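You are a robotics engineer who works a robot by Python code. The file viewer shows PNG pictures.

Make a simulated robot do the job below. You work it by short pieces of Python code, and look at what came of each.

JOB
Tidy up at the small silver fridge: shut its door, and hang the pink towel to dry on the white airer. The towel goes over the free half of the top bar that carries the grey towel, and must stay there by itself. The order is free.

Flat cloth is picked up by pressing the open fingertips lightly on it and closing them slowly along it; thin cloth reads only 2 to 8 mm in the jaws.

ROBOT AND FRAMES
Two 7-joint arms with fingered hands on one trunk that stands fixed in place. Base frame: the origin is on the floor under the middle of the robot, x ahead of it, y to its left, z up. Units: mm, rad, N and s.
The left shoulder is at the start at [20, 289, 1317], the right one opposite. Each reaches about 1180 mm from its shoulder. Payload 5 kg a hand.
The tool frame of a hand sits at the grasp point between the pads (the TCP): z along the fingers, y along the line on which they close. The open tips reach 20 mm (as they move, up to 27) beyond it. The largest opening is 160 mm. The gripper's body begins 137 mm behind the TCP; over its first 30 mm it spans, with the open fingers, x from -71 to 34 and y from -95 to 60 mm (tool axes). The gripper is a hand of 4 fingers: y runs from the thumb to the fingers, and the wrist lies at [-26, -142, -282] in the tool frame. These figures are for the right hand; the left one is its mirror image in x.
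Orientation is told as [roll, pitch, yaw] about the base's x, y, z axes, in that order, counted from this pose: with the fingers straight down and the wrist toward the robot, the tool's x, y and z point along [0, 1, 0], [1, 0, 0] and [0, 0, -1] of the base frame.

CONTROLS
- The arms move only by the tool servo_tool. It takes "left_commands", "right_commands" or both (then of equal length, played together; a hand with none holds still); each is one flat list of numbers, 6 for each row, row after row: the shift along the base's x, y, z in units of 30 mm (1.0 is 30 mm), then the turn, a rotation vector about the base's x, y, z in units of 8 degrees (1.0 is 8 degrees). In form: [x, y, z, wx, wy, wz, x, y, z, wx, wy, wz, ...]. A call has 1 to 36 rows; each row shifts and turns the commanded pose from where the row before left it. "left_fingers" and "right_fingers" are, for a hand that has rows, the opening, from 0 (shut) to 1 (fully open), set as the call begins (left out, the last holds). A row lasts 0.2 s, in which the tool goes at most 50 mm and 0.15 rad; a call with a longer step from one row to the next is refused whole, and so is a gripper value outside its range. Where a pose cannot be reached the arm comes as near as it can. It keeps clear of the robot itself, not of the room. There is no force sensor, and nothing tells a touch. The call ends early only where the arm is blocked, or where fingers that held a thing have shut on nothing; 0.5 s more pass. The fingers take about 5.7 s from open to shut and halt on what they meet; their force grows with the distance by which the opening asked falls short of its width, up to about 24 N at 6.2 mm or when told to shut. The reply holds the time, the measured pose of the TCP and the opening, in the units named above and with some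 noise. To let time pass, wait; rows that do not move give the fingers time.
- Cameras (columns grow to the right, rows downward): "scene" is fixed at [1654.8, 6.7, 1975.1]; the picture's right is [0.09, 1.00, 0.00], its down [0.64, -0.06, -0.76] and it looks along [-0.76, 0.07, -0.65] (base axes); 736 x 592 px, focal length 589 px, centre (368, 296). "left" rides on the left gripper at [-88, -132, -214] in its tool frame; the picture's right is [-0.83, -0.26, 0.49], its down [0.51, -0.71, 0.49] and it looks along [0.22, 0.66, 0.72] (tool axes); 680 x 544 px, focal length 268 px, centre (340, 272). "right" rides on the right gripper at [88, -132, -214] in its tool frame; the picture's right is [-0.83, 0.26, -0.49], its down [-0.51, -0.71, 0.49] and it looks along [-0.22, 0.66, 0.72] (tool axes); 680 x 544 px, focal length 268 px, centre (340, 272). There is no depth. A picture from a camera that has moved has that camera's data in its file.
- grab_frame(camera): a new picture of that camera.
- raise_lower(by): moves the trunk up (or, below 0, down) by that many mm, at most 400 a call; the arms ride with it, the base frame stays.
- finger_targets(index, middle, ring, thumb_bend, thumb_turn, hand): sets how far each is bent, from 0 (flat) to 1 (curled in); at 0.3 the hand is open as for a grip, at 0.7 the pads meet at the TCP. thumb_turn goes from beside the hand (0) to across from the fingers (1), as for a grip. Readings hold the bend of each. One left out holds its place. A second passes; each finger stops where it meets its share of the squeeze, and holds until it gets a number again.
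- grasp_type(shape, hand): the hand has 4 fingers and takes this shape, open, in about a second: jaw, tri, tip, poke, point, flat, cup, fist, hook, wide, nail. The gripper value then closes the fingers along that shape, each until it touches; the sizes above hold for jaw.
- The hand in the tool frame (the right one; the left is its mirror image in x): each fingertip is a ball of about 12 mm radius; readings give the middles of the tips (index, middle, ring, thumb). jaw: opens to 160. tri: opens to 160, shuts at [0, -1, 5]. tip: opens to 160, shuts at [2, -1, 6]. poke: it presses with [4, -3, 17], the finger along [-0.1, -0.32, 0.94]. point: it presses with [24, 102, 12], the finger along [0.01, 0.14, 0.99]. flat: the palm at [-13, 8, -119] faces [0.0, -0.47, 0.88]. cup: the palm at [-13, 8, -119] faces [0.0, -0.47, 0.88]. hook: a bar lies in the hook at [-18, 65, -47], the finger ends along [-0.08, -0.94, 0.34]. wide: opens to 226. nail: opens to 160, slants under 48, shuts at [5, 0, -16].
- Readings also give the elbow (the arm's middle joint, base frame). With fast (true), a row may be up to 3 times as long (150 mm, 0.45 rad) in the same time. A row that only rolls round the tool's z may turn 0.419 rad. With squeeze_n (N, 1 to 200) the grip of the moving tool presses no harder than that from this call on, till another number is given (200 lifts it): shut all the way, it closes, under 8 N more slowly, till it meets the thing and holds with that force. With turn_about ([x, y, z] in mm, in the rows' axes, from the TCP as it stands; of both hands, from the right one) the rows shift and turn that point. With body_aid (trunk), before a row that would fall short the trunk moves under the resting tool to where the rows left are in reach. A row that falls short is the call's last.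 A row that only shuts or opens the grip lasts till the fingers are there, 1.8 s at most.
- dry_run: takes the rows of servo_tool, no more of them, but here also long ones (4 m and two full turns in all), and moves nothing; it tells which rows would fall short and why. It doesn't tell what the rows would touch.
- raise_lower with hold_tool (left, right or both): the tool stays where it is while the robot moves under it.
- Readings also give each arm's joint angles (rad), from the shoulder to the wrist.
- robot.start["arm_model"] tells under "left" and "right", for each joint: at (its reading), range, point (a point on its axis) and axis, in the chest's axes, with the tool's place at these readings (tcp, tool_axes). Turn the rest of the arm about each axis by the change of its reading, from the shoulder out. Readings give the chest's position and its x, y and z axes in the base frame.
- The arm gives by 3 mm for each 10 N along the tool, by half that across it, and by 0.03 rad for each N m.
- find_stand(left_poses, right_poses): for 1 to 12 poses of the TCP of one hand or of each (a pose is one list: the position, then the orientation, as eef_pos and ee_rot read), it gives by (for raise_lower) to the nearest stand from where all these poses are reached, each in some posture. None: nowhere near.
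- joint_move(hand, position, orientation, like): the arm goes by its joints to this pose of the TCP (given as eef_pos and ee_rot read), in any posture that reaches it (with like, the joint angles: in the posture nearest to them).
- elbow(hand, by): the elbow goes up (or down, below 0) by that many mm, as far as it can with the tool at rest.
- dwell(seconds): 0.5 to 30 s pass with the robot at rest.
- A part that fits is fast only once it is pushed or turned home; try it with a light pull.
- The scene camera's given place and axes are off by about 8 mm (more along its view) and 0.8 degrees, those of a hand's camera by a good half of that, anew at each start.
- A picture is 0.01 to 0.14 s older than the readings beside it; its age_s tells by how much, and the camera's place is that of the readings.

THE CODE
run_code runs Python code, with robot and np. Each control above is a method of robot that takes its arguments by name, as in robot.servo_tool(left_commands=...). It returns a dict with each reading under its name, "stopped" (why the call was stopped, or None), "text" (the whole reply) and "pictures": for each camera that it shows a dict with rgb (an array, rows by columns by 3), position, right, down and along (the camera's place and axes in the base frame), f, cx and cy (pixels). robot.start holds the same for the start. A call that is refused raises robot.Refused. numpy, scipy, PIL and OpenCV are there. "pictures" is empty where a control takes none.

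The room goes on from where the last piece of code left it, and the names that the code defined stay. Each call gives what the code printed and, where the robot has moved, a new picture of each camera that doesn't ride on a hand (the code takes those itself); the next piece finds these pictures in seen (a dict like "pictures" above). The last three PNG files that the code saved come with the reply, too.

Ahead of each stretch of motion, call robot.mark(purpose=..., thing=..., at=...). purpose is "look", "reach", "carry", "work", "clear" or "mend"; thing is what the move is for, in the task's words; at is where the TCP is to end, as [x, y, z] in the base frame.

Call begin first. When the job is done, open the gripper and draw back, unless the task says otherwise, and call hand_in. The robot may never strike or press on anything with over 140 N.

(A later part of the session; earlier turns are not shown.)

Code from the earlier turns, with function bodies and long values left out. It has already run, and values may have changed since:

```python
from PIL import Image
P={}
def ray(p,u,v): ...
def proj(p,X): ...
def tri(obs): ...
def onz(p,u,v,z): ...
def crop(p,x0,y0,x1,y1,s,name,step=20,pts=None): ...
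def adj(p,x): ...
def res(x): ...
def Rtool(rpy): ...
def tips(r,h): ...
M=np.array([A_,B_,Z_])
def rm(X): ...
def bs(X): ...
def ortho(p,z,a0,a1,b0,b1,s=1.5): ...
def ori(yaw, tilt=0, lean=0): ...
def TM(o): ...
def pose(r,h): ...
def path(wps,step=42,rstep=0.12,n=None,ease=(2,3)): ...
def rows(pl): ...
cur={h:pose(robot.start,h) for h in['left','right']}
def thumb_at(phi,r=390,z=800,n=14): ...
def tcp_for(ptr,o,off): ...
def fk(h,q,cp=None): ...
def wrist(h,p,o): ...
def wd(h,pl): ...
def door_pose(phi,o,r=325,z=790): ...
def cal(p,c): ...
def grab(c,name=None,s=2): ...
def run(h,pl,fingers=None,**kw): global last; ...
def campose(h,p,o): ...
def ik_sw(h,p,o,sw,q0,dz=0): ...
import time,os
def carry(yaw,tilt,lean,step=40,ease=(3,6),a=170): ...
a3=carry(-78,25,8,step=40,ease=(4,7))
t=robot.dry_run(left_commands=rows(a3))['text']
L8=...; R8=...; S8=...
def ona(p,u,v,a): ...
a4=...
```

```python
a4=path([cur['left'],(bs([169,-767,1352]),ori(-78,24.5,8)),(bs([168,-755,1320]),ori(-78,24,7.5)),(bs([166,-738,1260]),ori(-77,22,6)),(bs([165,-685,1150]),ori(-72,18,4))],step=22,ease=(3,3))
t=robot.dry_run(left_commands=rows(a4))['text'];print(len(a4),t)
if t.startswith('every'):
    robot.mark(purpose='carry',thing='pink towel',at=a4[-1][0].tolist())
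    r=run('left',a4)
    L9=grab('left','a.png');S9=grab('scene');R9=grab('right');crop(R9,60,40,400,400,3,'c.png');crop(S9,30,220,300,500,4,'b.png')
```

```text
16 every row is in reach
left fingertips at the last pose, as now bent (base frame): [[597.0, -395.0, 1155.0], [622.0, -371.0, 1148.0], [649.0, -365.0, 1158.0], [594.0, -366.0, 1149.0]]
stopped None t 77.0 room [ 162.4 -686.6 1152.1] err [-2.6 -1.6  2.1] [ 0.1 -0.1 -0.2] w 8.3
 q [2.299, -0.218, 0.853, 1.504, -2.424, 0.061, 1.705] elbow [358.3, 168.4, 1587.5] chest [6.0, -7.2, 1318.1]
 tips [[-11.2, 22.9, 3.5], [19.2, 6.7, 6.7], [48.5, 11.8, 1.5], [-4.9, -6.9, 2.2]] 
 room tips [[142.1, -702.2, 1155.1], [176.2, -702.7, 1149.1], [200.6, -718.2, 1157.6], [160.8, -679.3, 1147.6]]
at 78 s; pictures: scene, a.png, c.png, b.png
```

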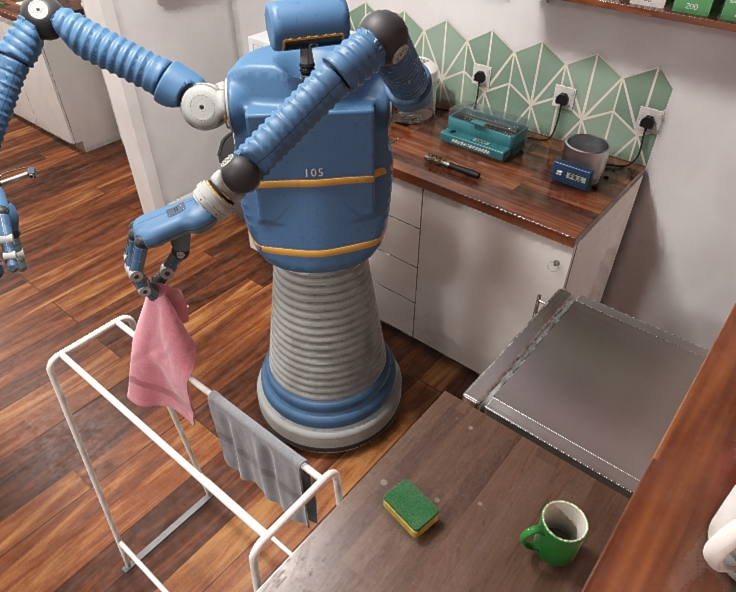

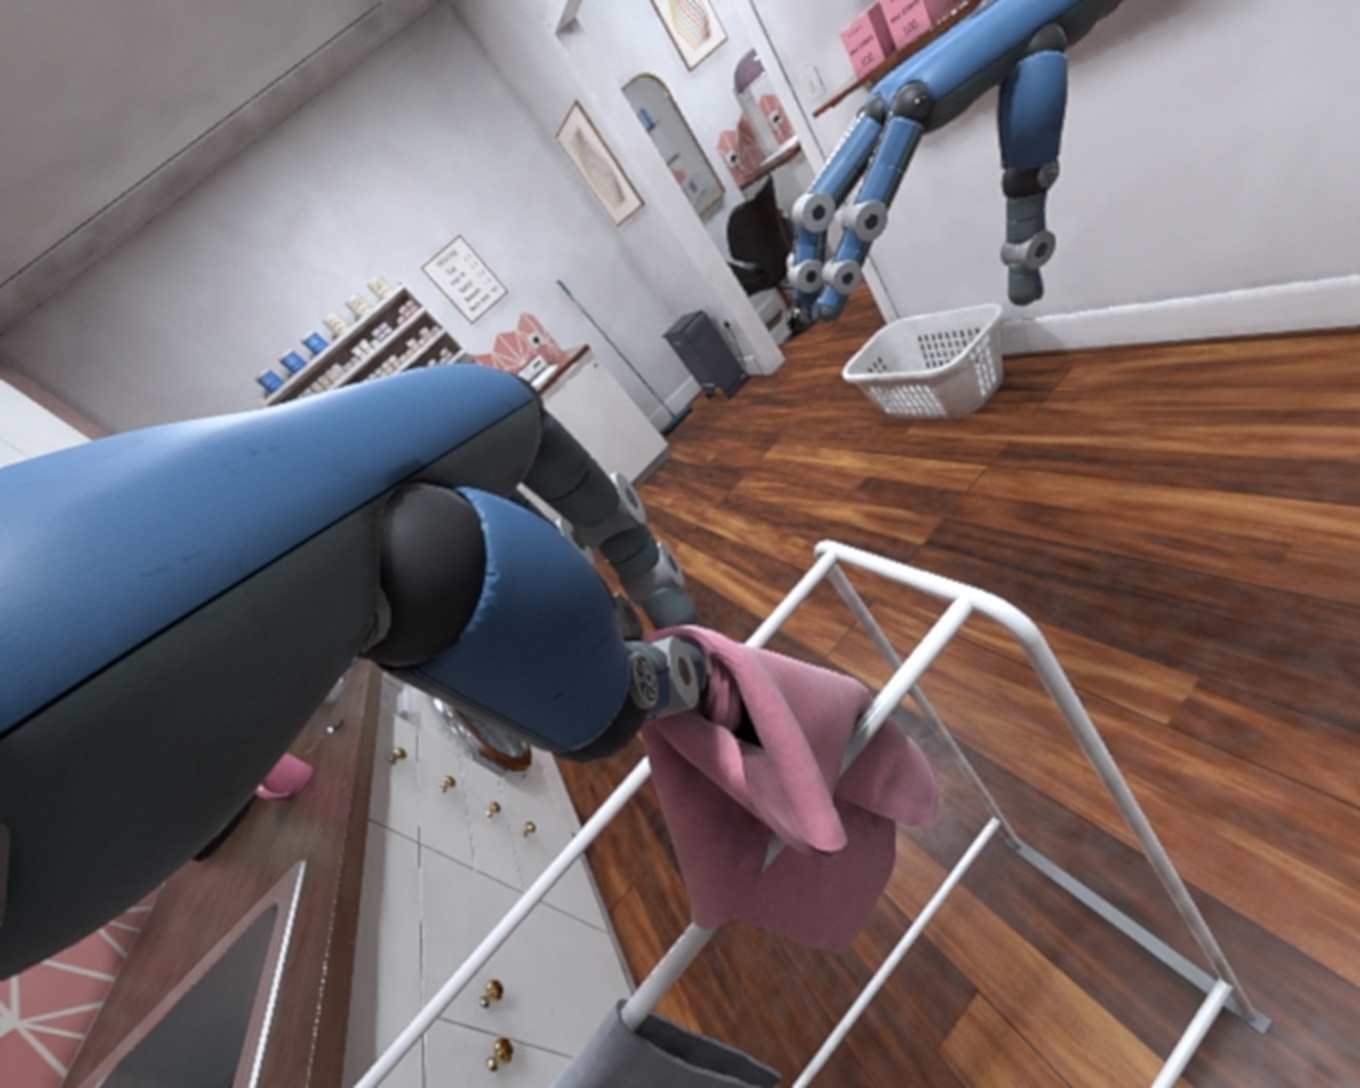

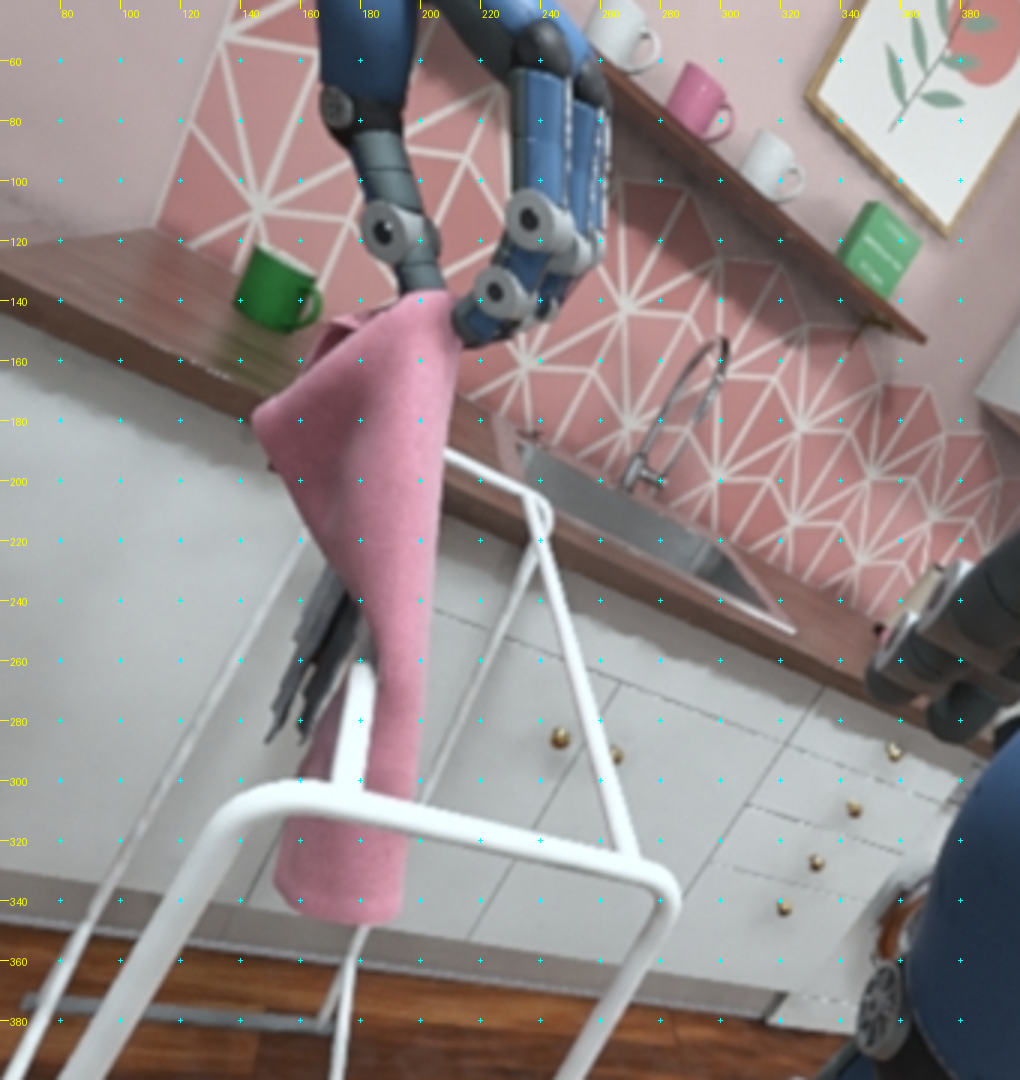

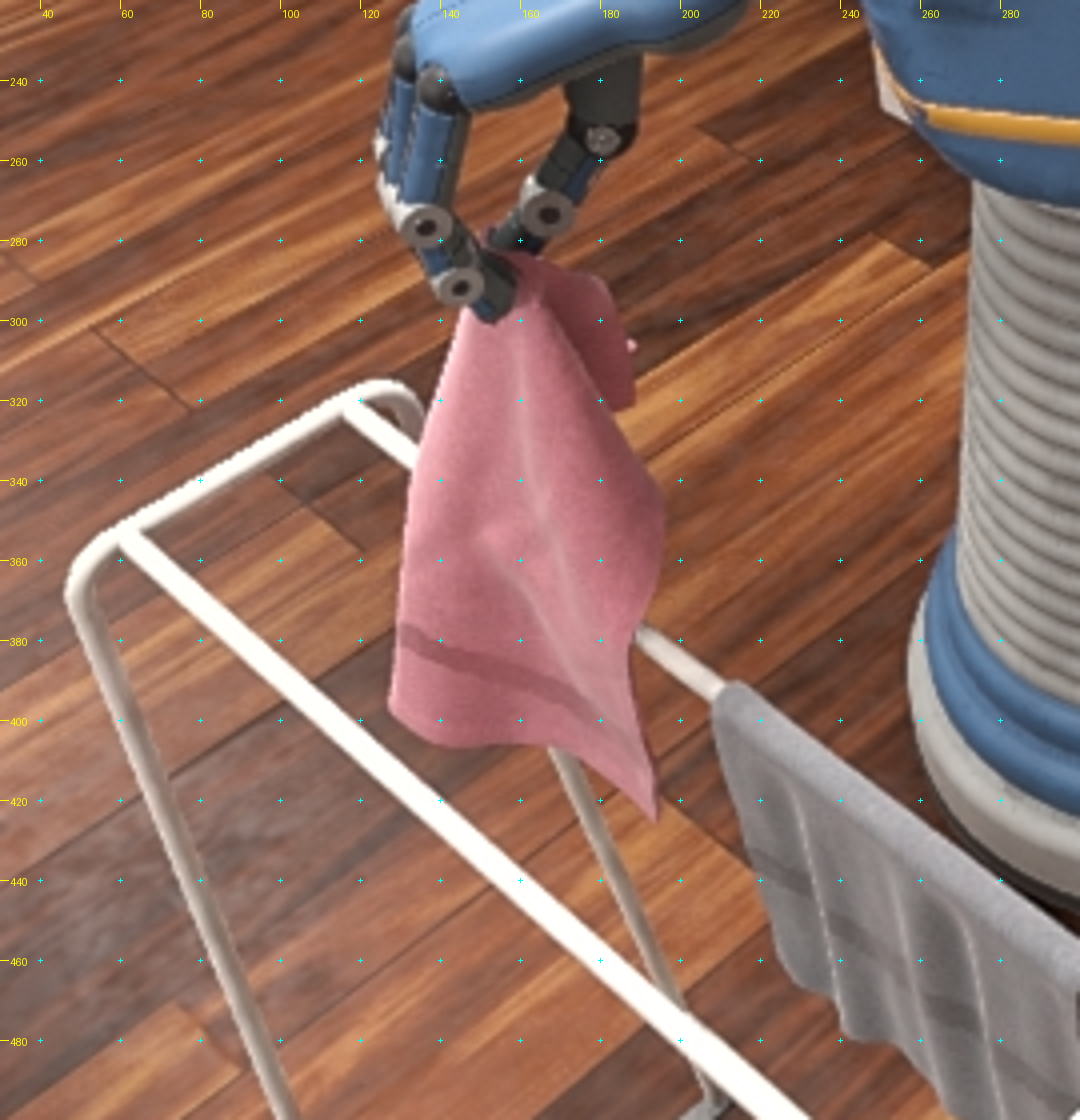

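```python
def arc(ang,r,a=163): return bs([a,-726+r*np.sin(np.radians(ang)),950+r*np.cos(np.radians(ang))])
a5=path([cur['left'],(arc(24,178),ori(-70,18,3)),(arc(48,166),ori(-67,17,2)),(arc(72,163),ori(-64,16,1)),(arc(97,161),ori(-61,15,0)),(arc(124,158),ori(-58,15,0))],step=24,ease=(2,3))
t=robot.dry_run(left_commands=rows(a5))['text'];print(len(a5),t)
if t.startswith('every'):
    robot.mark(purpose='carry',thing='pink towel',at=a5[-1][0].tolist())
    r=run('left',a5)
    L10=grab('left','a.png');S10=grab('scene');R10=grab('right');crop(R10,0,100,340,440,3,'c.png');crop(S10,60,240,330,520,4,'b.png')
```

```text
18 every row is in reach
left fingertips at the last pose, as now bent (base frame): [[538.0, -332.0, 865.0], [556.0, -304.0, 859.0], [582.0, -292.0, 866.0], [528.0, -305.0, 860.0]]
stopped None t 84.9 room [ 161.8 -597.6  865.6] err [-1.2 -2.6  4. ] [ 0.3 -0.2 -0.1] w 8.3
 q [1.648, -0.056, 0.993, 1.705, -2.805, -0.592, 1.667] elbow [464.9, 236.0, 1333.0] chest [6.3, -7.4, 1316.1]
 tips [[-11.2, 22.9, 3.5], [20.2, 7.0, 8.1], [48.5, 11.8, 1.5], [-5.0, -5.9, 2.2]] 
 room tips [[145.7, -617.5, 868.0], [179.5, -610.8, 859.7], [206.4, -620.1, 867.5], [158.1, -591.5, 861.9]]
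at 86 s; pictures: scene, a.png, c.png, b.png
```

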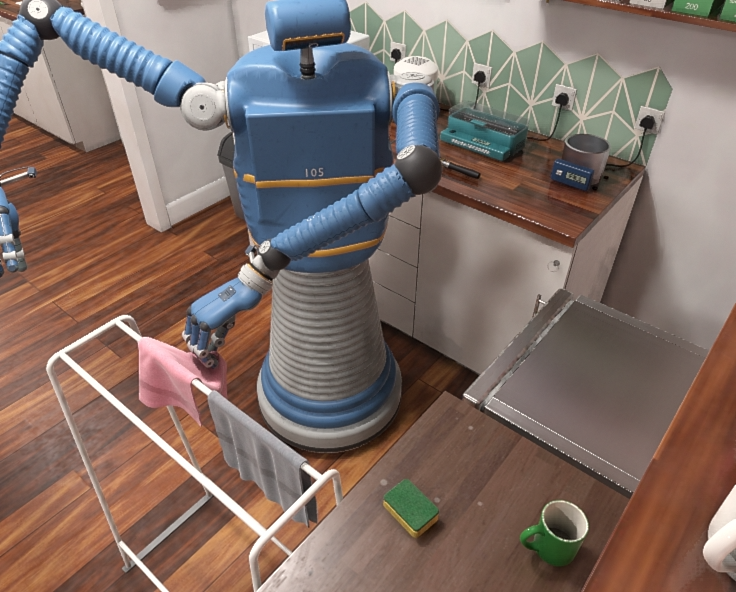

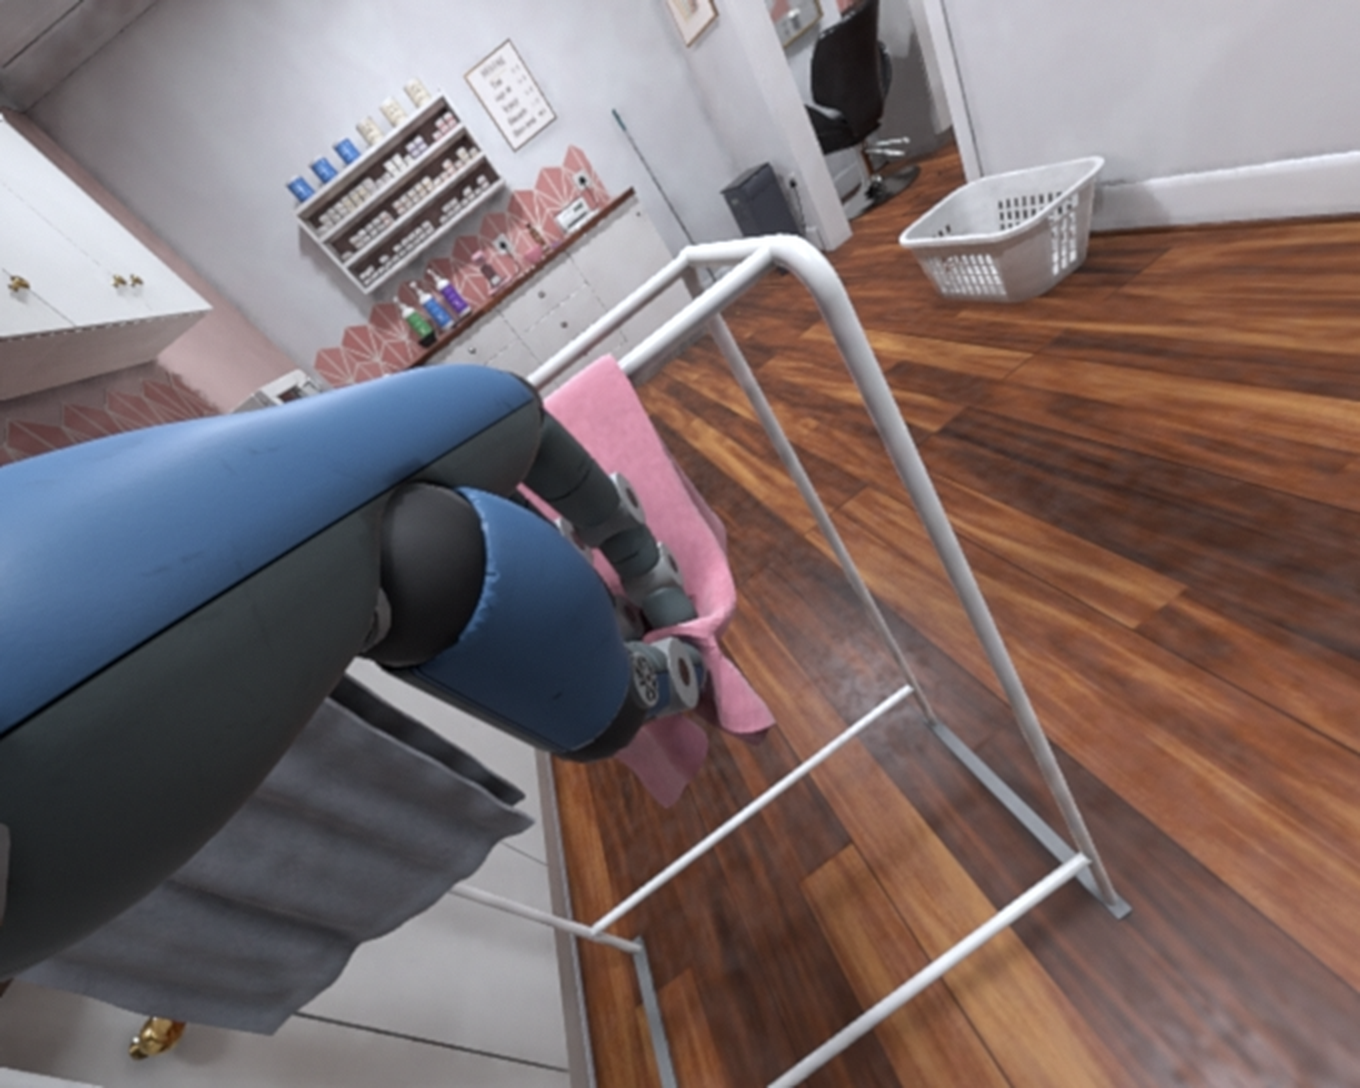

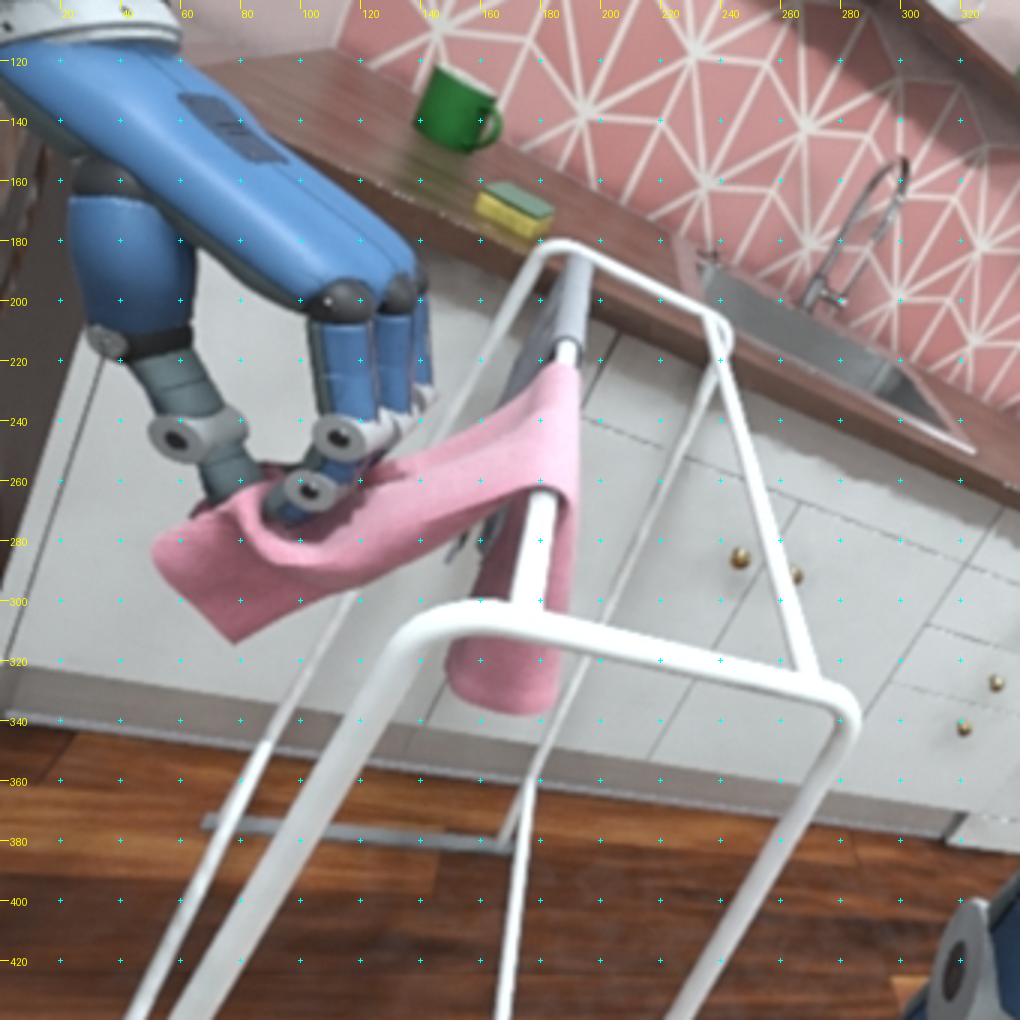

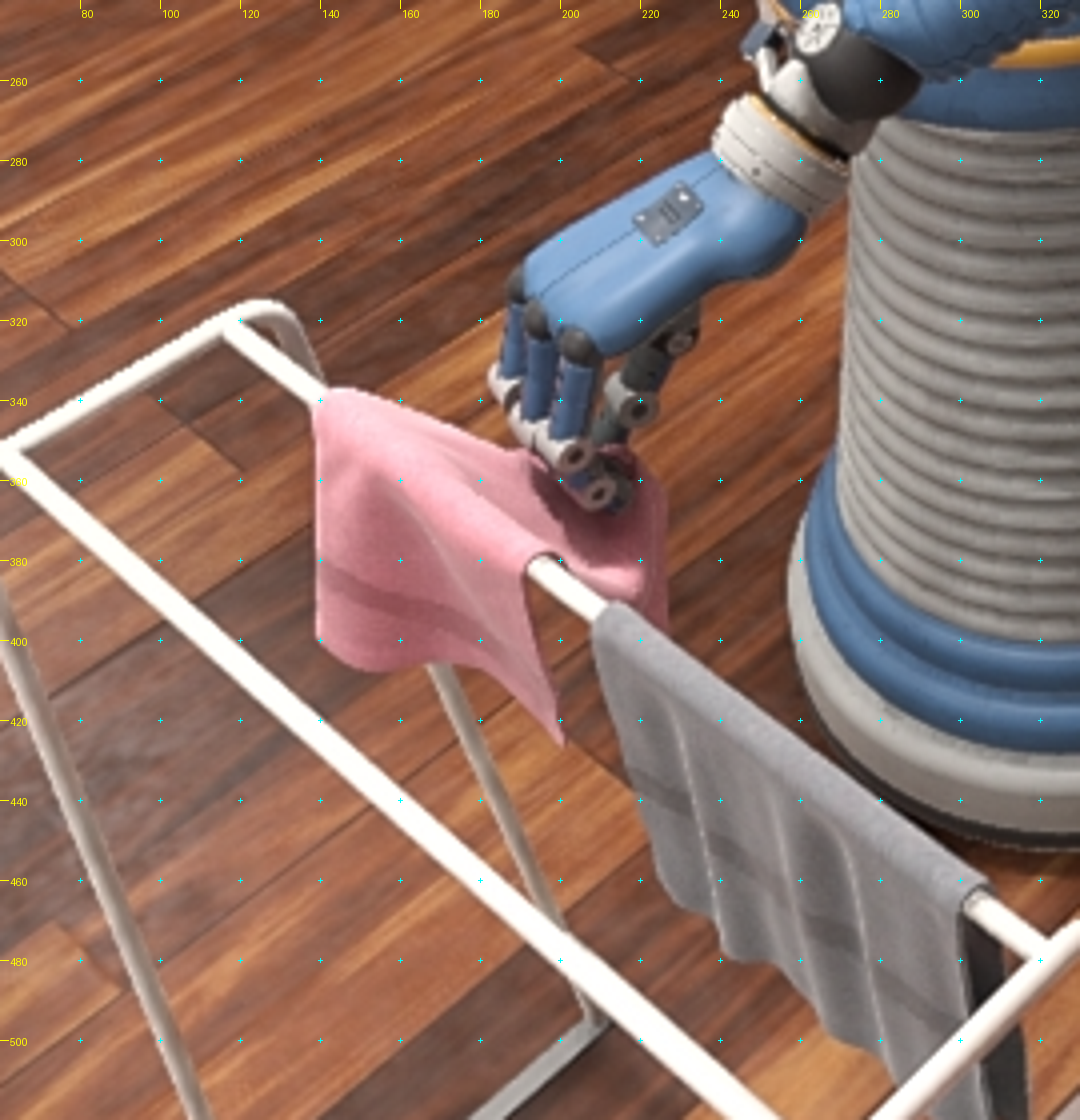

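```python
def onb(p,u,v,b):
    o,d=ray(p,u,v);o=rm(o);d=rm(d);return o+d*(b-o[1])/d[1]
for uv in[(201,426.5),(175,406),(152,407.5),(139,401),(139,339),(194,380)]:print(uv,onb(S10,*uv,-730))
print(ona(R10,178,338,70),ona(R10,149,328,70),tri([(R10,78,314),(L10,387,363)])[0]@M.T)
p0,o0=cur['left']
back=path([(p0,o0),(bs(rm(p0)+[15,45,50]),o0),(bs([330,-470,1080]),ori(-40,15))],step=36)
print(wd('left',back).min(),robot.dry_run(left_commands=rows(back))['text'])
```

```text
(201, 426.5) [ 261.2 -730.   767.6]
(175, 406) [ 152.  -730.   762.4]
(152, 407.5) [  -0.3 -730.   636.1]
(139, 401) [ -78.3 -730.   604.8]
(139, 339) [  74.6 -730.   958.8]
(194, 380) [ 293.2 -730.   965.4]
[  70.  -773.7  806.9] [  70.  -721.7  817.8] [ 149.4 -615.3  751.5]
464.0 every row is in reach
left fingertips at the last pose, as now bent (base frame): [[575.0, -123.0, 1084.0], [585.0, -91.0, 1076.0], [605.0, -72.0, 1084.0], [558.0, -100.0, 1078.0]]
at 88 s; pictures: scene
```

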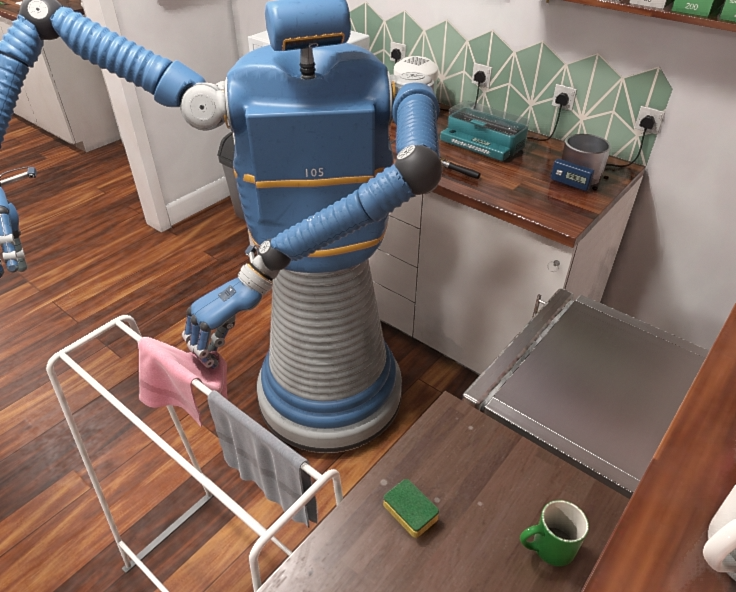

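```python
robot.mark(purpose='clear',thing='pink towel',at=back[-1][0].tolist())
r=run('left',[cur['left']]*10,fingers=0.42)
L11=grab('left','a.png');S11=grab('scene');R11=grab('right');crop(R11,0,100,340,440,3,'c.png');crop(S11,60,240,330,520,4,'b.png')
```

```text
stopped None t 90.5 room [ 161.8 -597.6  865.7] err [-1.2 -2.6  4.1] [ 0.2 -0.1 -0.1] w 66.0
 q [1.648, -0.056, 0.993, 1.705, -2.805, -0.592, 1.667] elbow [464.9, 236.0, 1333.0] chest [6.3, -7.4, 1316.1]
 tips [[-11.2, 46.1, 6.8], [20.3, 45.3, 5.5], [47.8, 47.1, 0.8], [-0.1, -48.3, 5.2]] 
 room tips [[140.4, -640.2, 870.9], [171.3, -646.3, 872.0], [198.0, -653.0, 877.1], [172.0, -553.5, 848.3]]
at 91 s; pictures: scene, a.png, c.png, b.png
```

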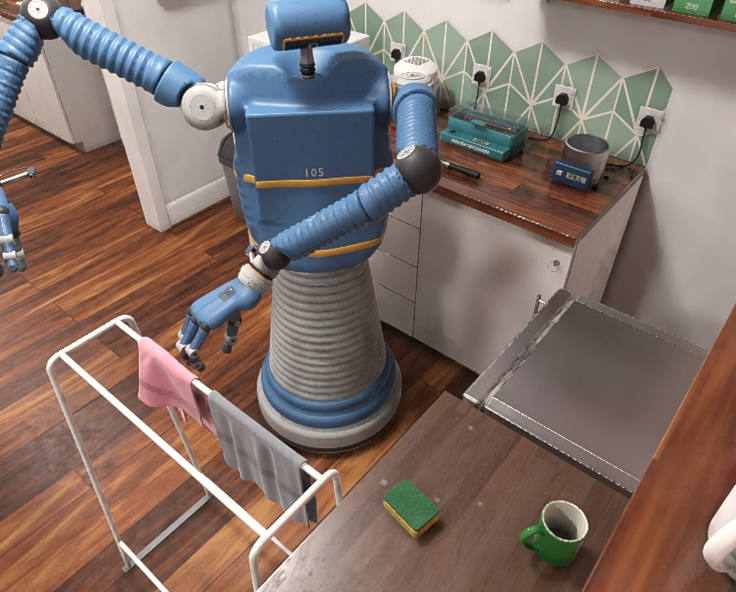

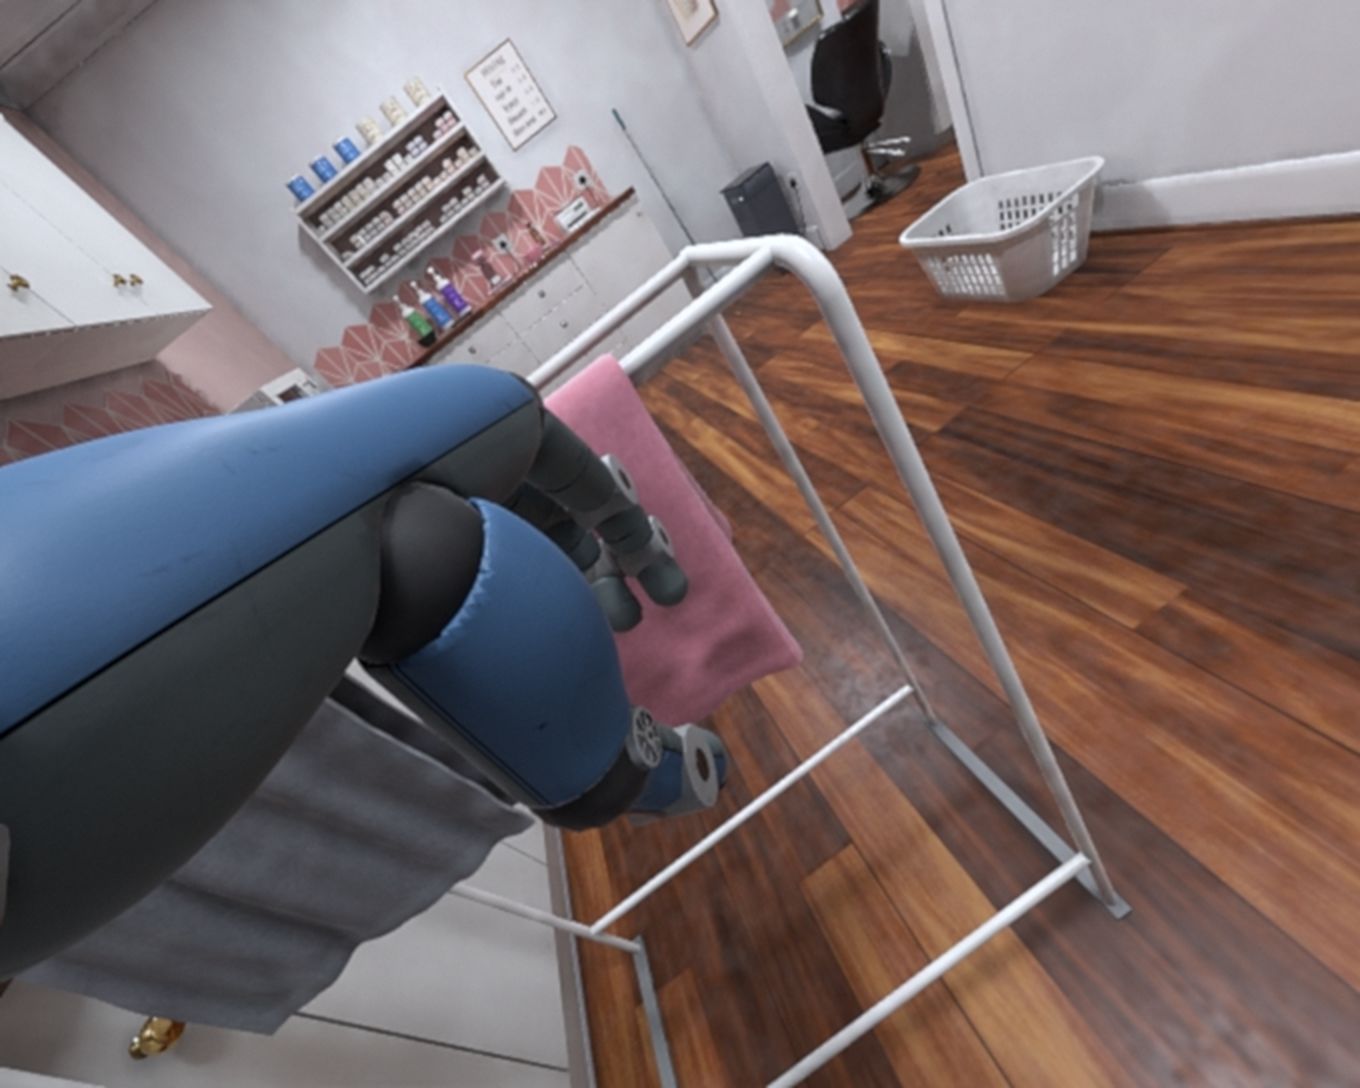

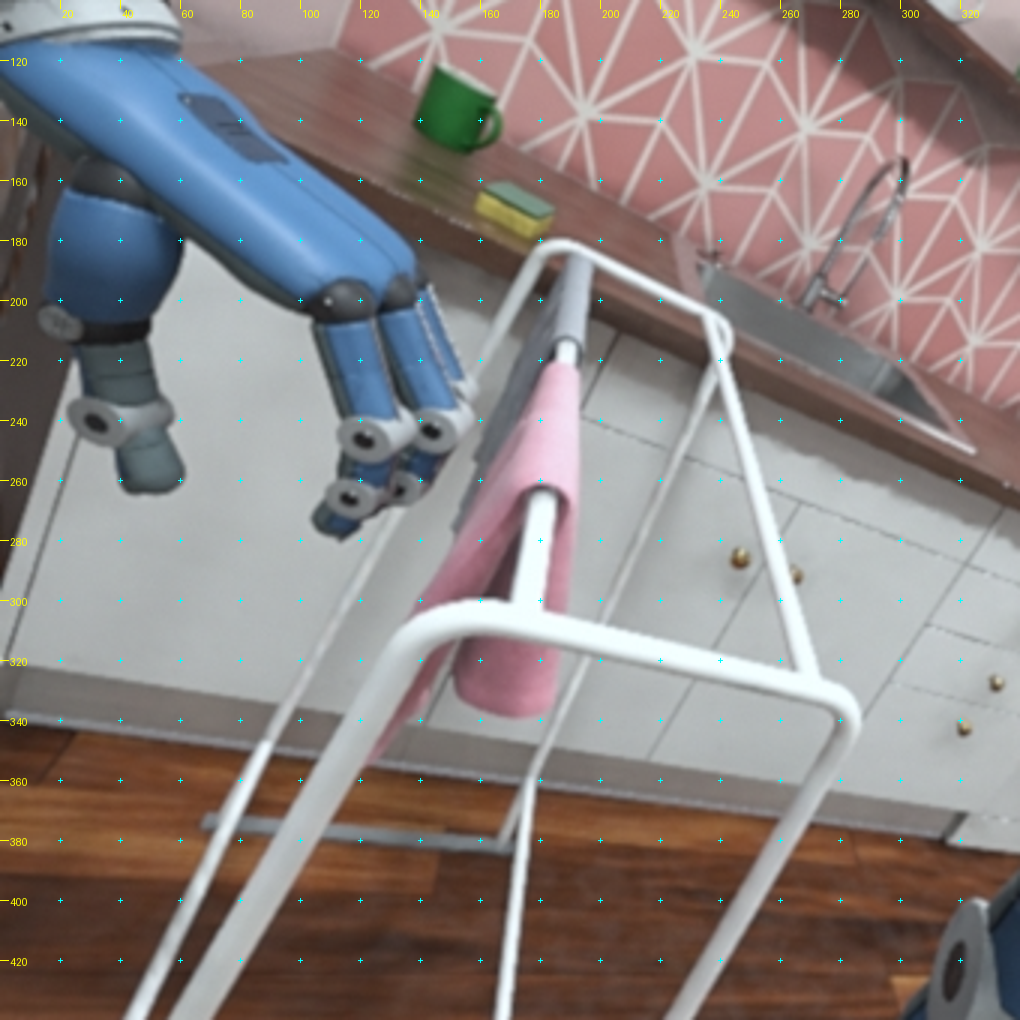

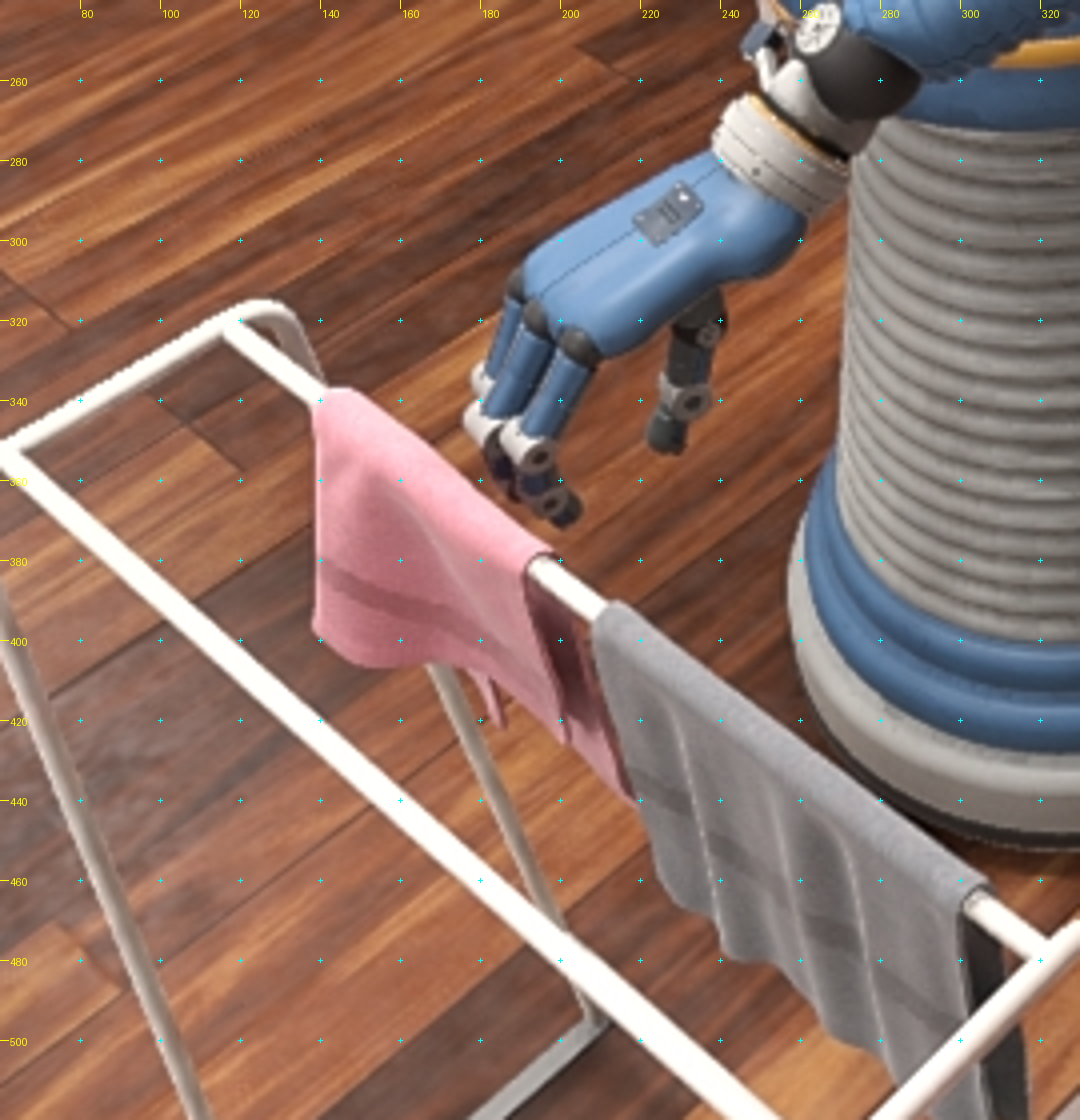

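```python
t=robot.dry_run(left_commands=rows(back))['text'];print(len(back),t)
if t.startswith('every'):
    robot.mark(purpose='clear',thing='pink towel',at=back[-1][0].tolist())
    r=run('left',back,fingers=1.0)
    time.sleep(3)
    L12=grab('left','a.png');S12=grab('scene');R12=grab('right');crop(R12,0,100,340,440,3,'c.png');crop(S12,60,240,330,520,4,'b.png')
```

```text
13 every row is in reach
left fingertips at the last pose, as now bent (base frame): [[593.0, -139.0, 1087.0], [613.0, -115.0, 1088.0], [631.0, -93.0, 1093.0], [531.0, -72.0, 1065.0]]
stopped None t 96.5 room [ 327.3 -470.2 1082.1] err [-2.7 -0.2  2.1] [-0.  -0.1  0.2] w 152.8
 q [2.131, 0.354, 1.016, 2.194, -2.461, -0.749, 1.719] elbow [392.8, 419.0, 1532.3] chest [6.9, -5.9, 1316.4]
 tips [[-10.9, 92.2, 4.2], [20.3, 92.4, 5.9], [48.9, 93.0, 0.2], [0.3, -93.1, 3.3]] 
 room tips [[324.6, -560.9, 1102.0], [355.7, -558.7, 1100.4], [384.1, -555.2, 1106.1], [319.6, -381.5, 1054.7]]
at 99 s; pictures: scene, a.png, c.png, b.png
```

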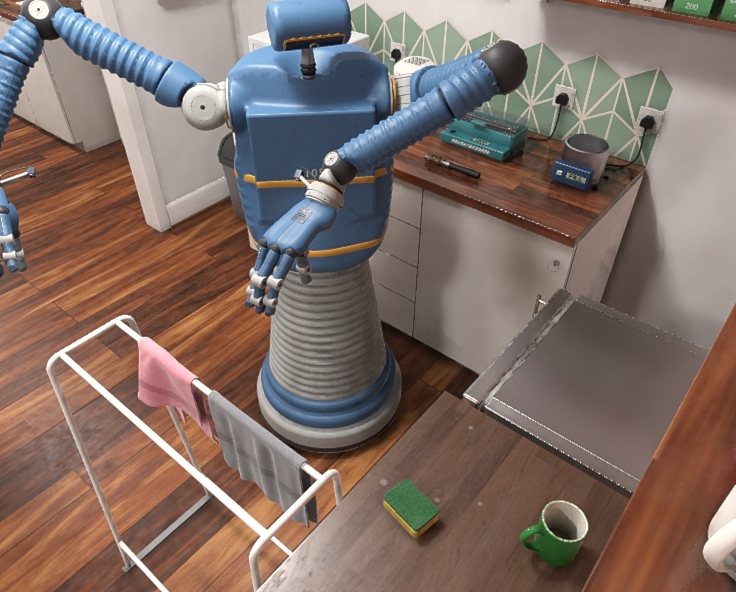

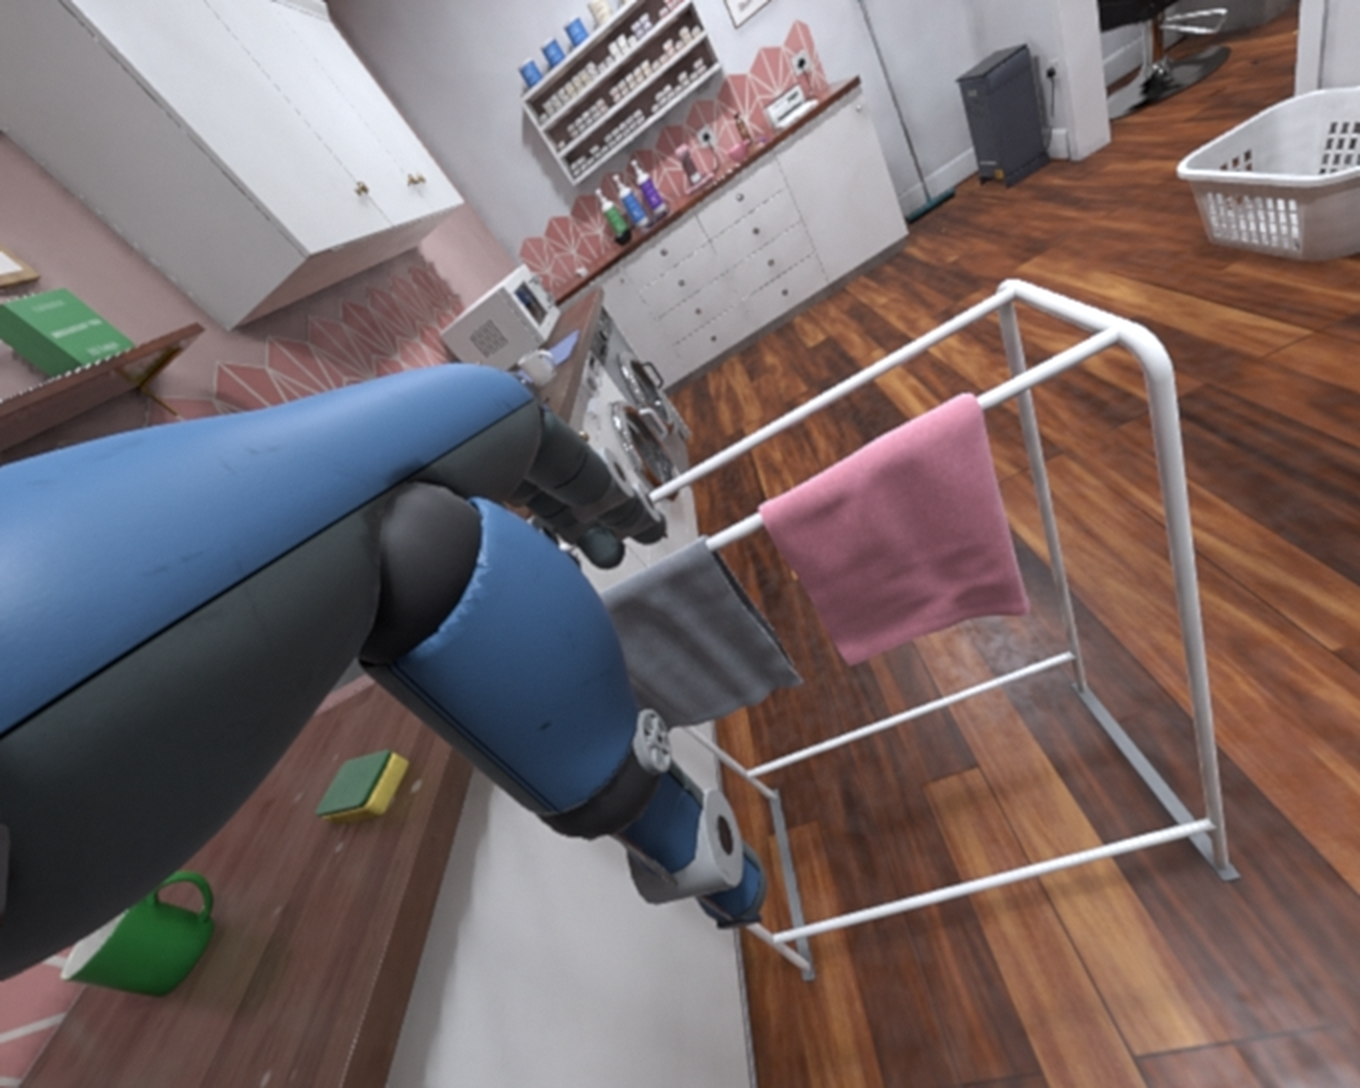

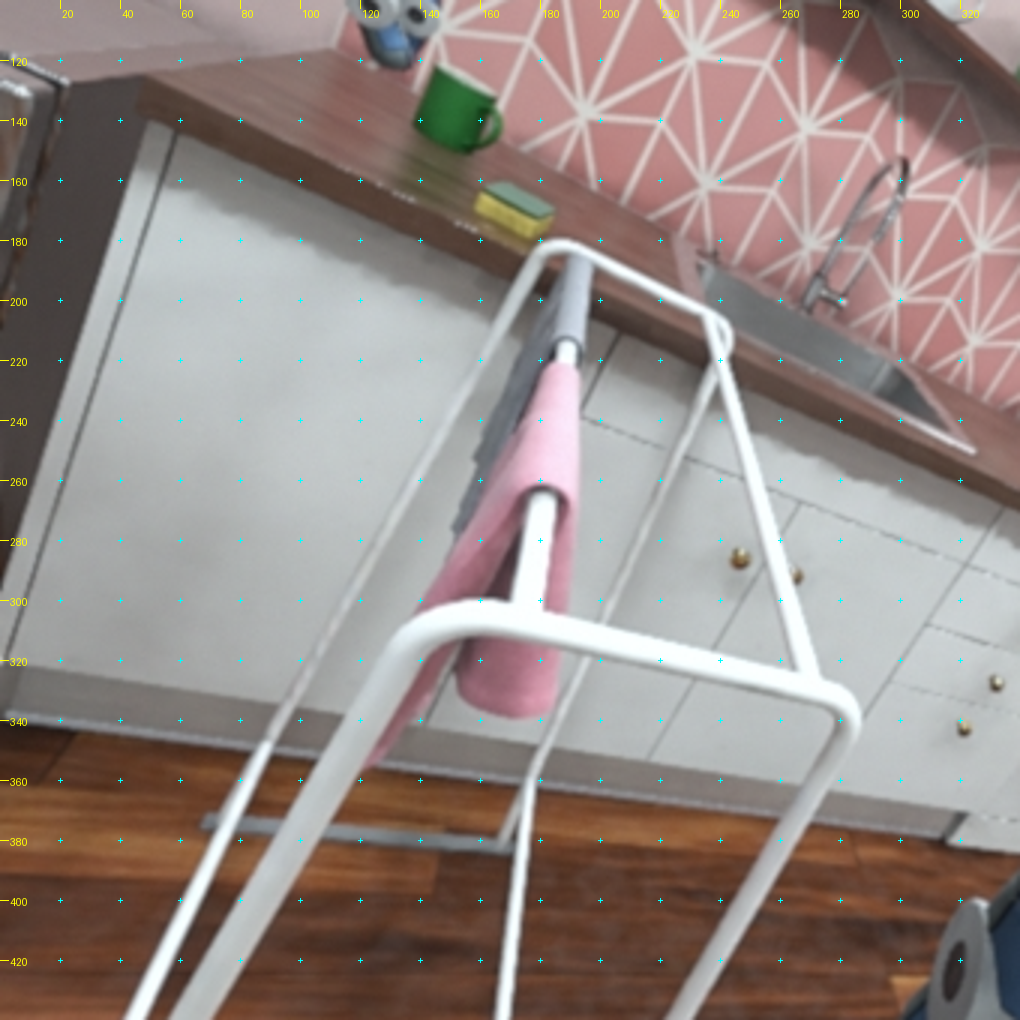

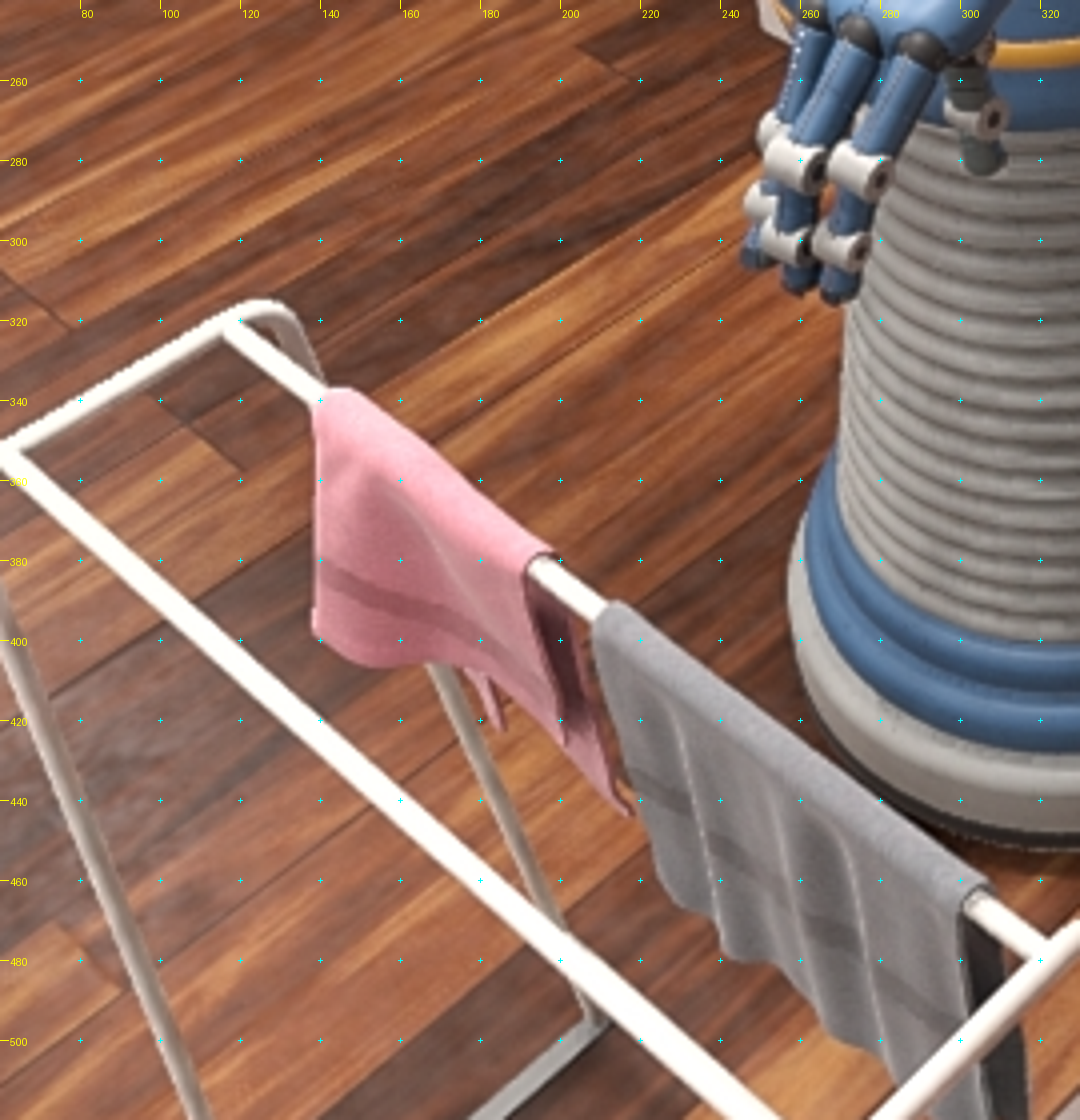

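```python
r=robot.dwell(seconds=8)
L13=grab('left');S13=grab('scene');R13=grab('right')
def pink(p,box):
    x0,y0,x1,y1=box;a=p['rgb'][y0:y1,x0:x1].astype(float)
    m=(a[...,0]>a[...,1]*1.25)&(a[...,2]>a[...,1]*1.03)&(a[...,0]>80);ys,xs=np.nonzero(m);return m.sum(),round(xs.mean()+x0,2),round(ys.mean()+y0,2)
for p in[L12,L13]:print(pink(p,(370,185,530,345)))
for p in[S12,S13]:print(pink(p,(125,325,230,455)))
for uv in[(381,254),(486,198),(425,332),(514,306)]:print(onb(L13,*uv,-715))
crop(L13,330,150,600,380,4,'a.png')
ortho(S13,843,600,900,-320,300,2).save('b.png')
Image.blend(Image.fromarray(P['scene']['rgb']),Image.fromarray(S13['rgb']),.5).resize((1472,1184),Image.LANCZOS).save('c.png')
print(r['left_grip_width'],r['right_grip_width'])
```

```text
(np.int64(10894), np.float64(451.18), np.float64(267.37))
(np.int64(10903), np.float64(451.24), np.float64(267.37))
(np.int64(2133), np.float64(161.24), np.float64(379.48))
(np.int64(2110), np.float64(161.02), np.float64(379.7))
[ 284.4 -715.   967.4]
[  86.4 -715.   967.7]
[ 298.  -715.   705.7]
[  95.8 -715.   669.5]
152.8 151.0
at 109 s; pictures: scene, a.png, b.png, c.png
```

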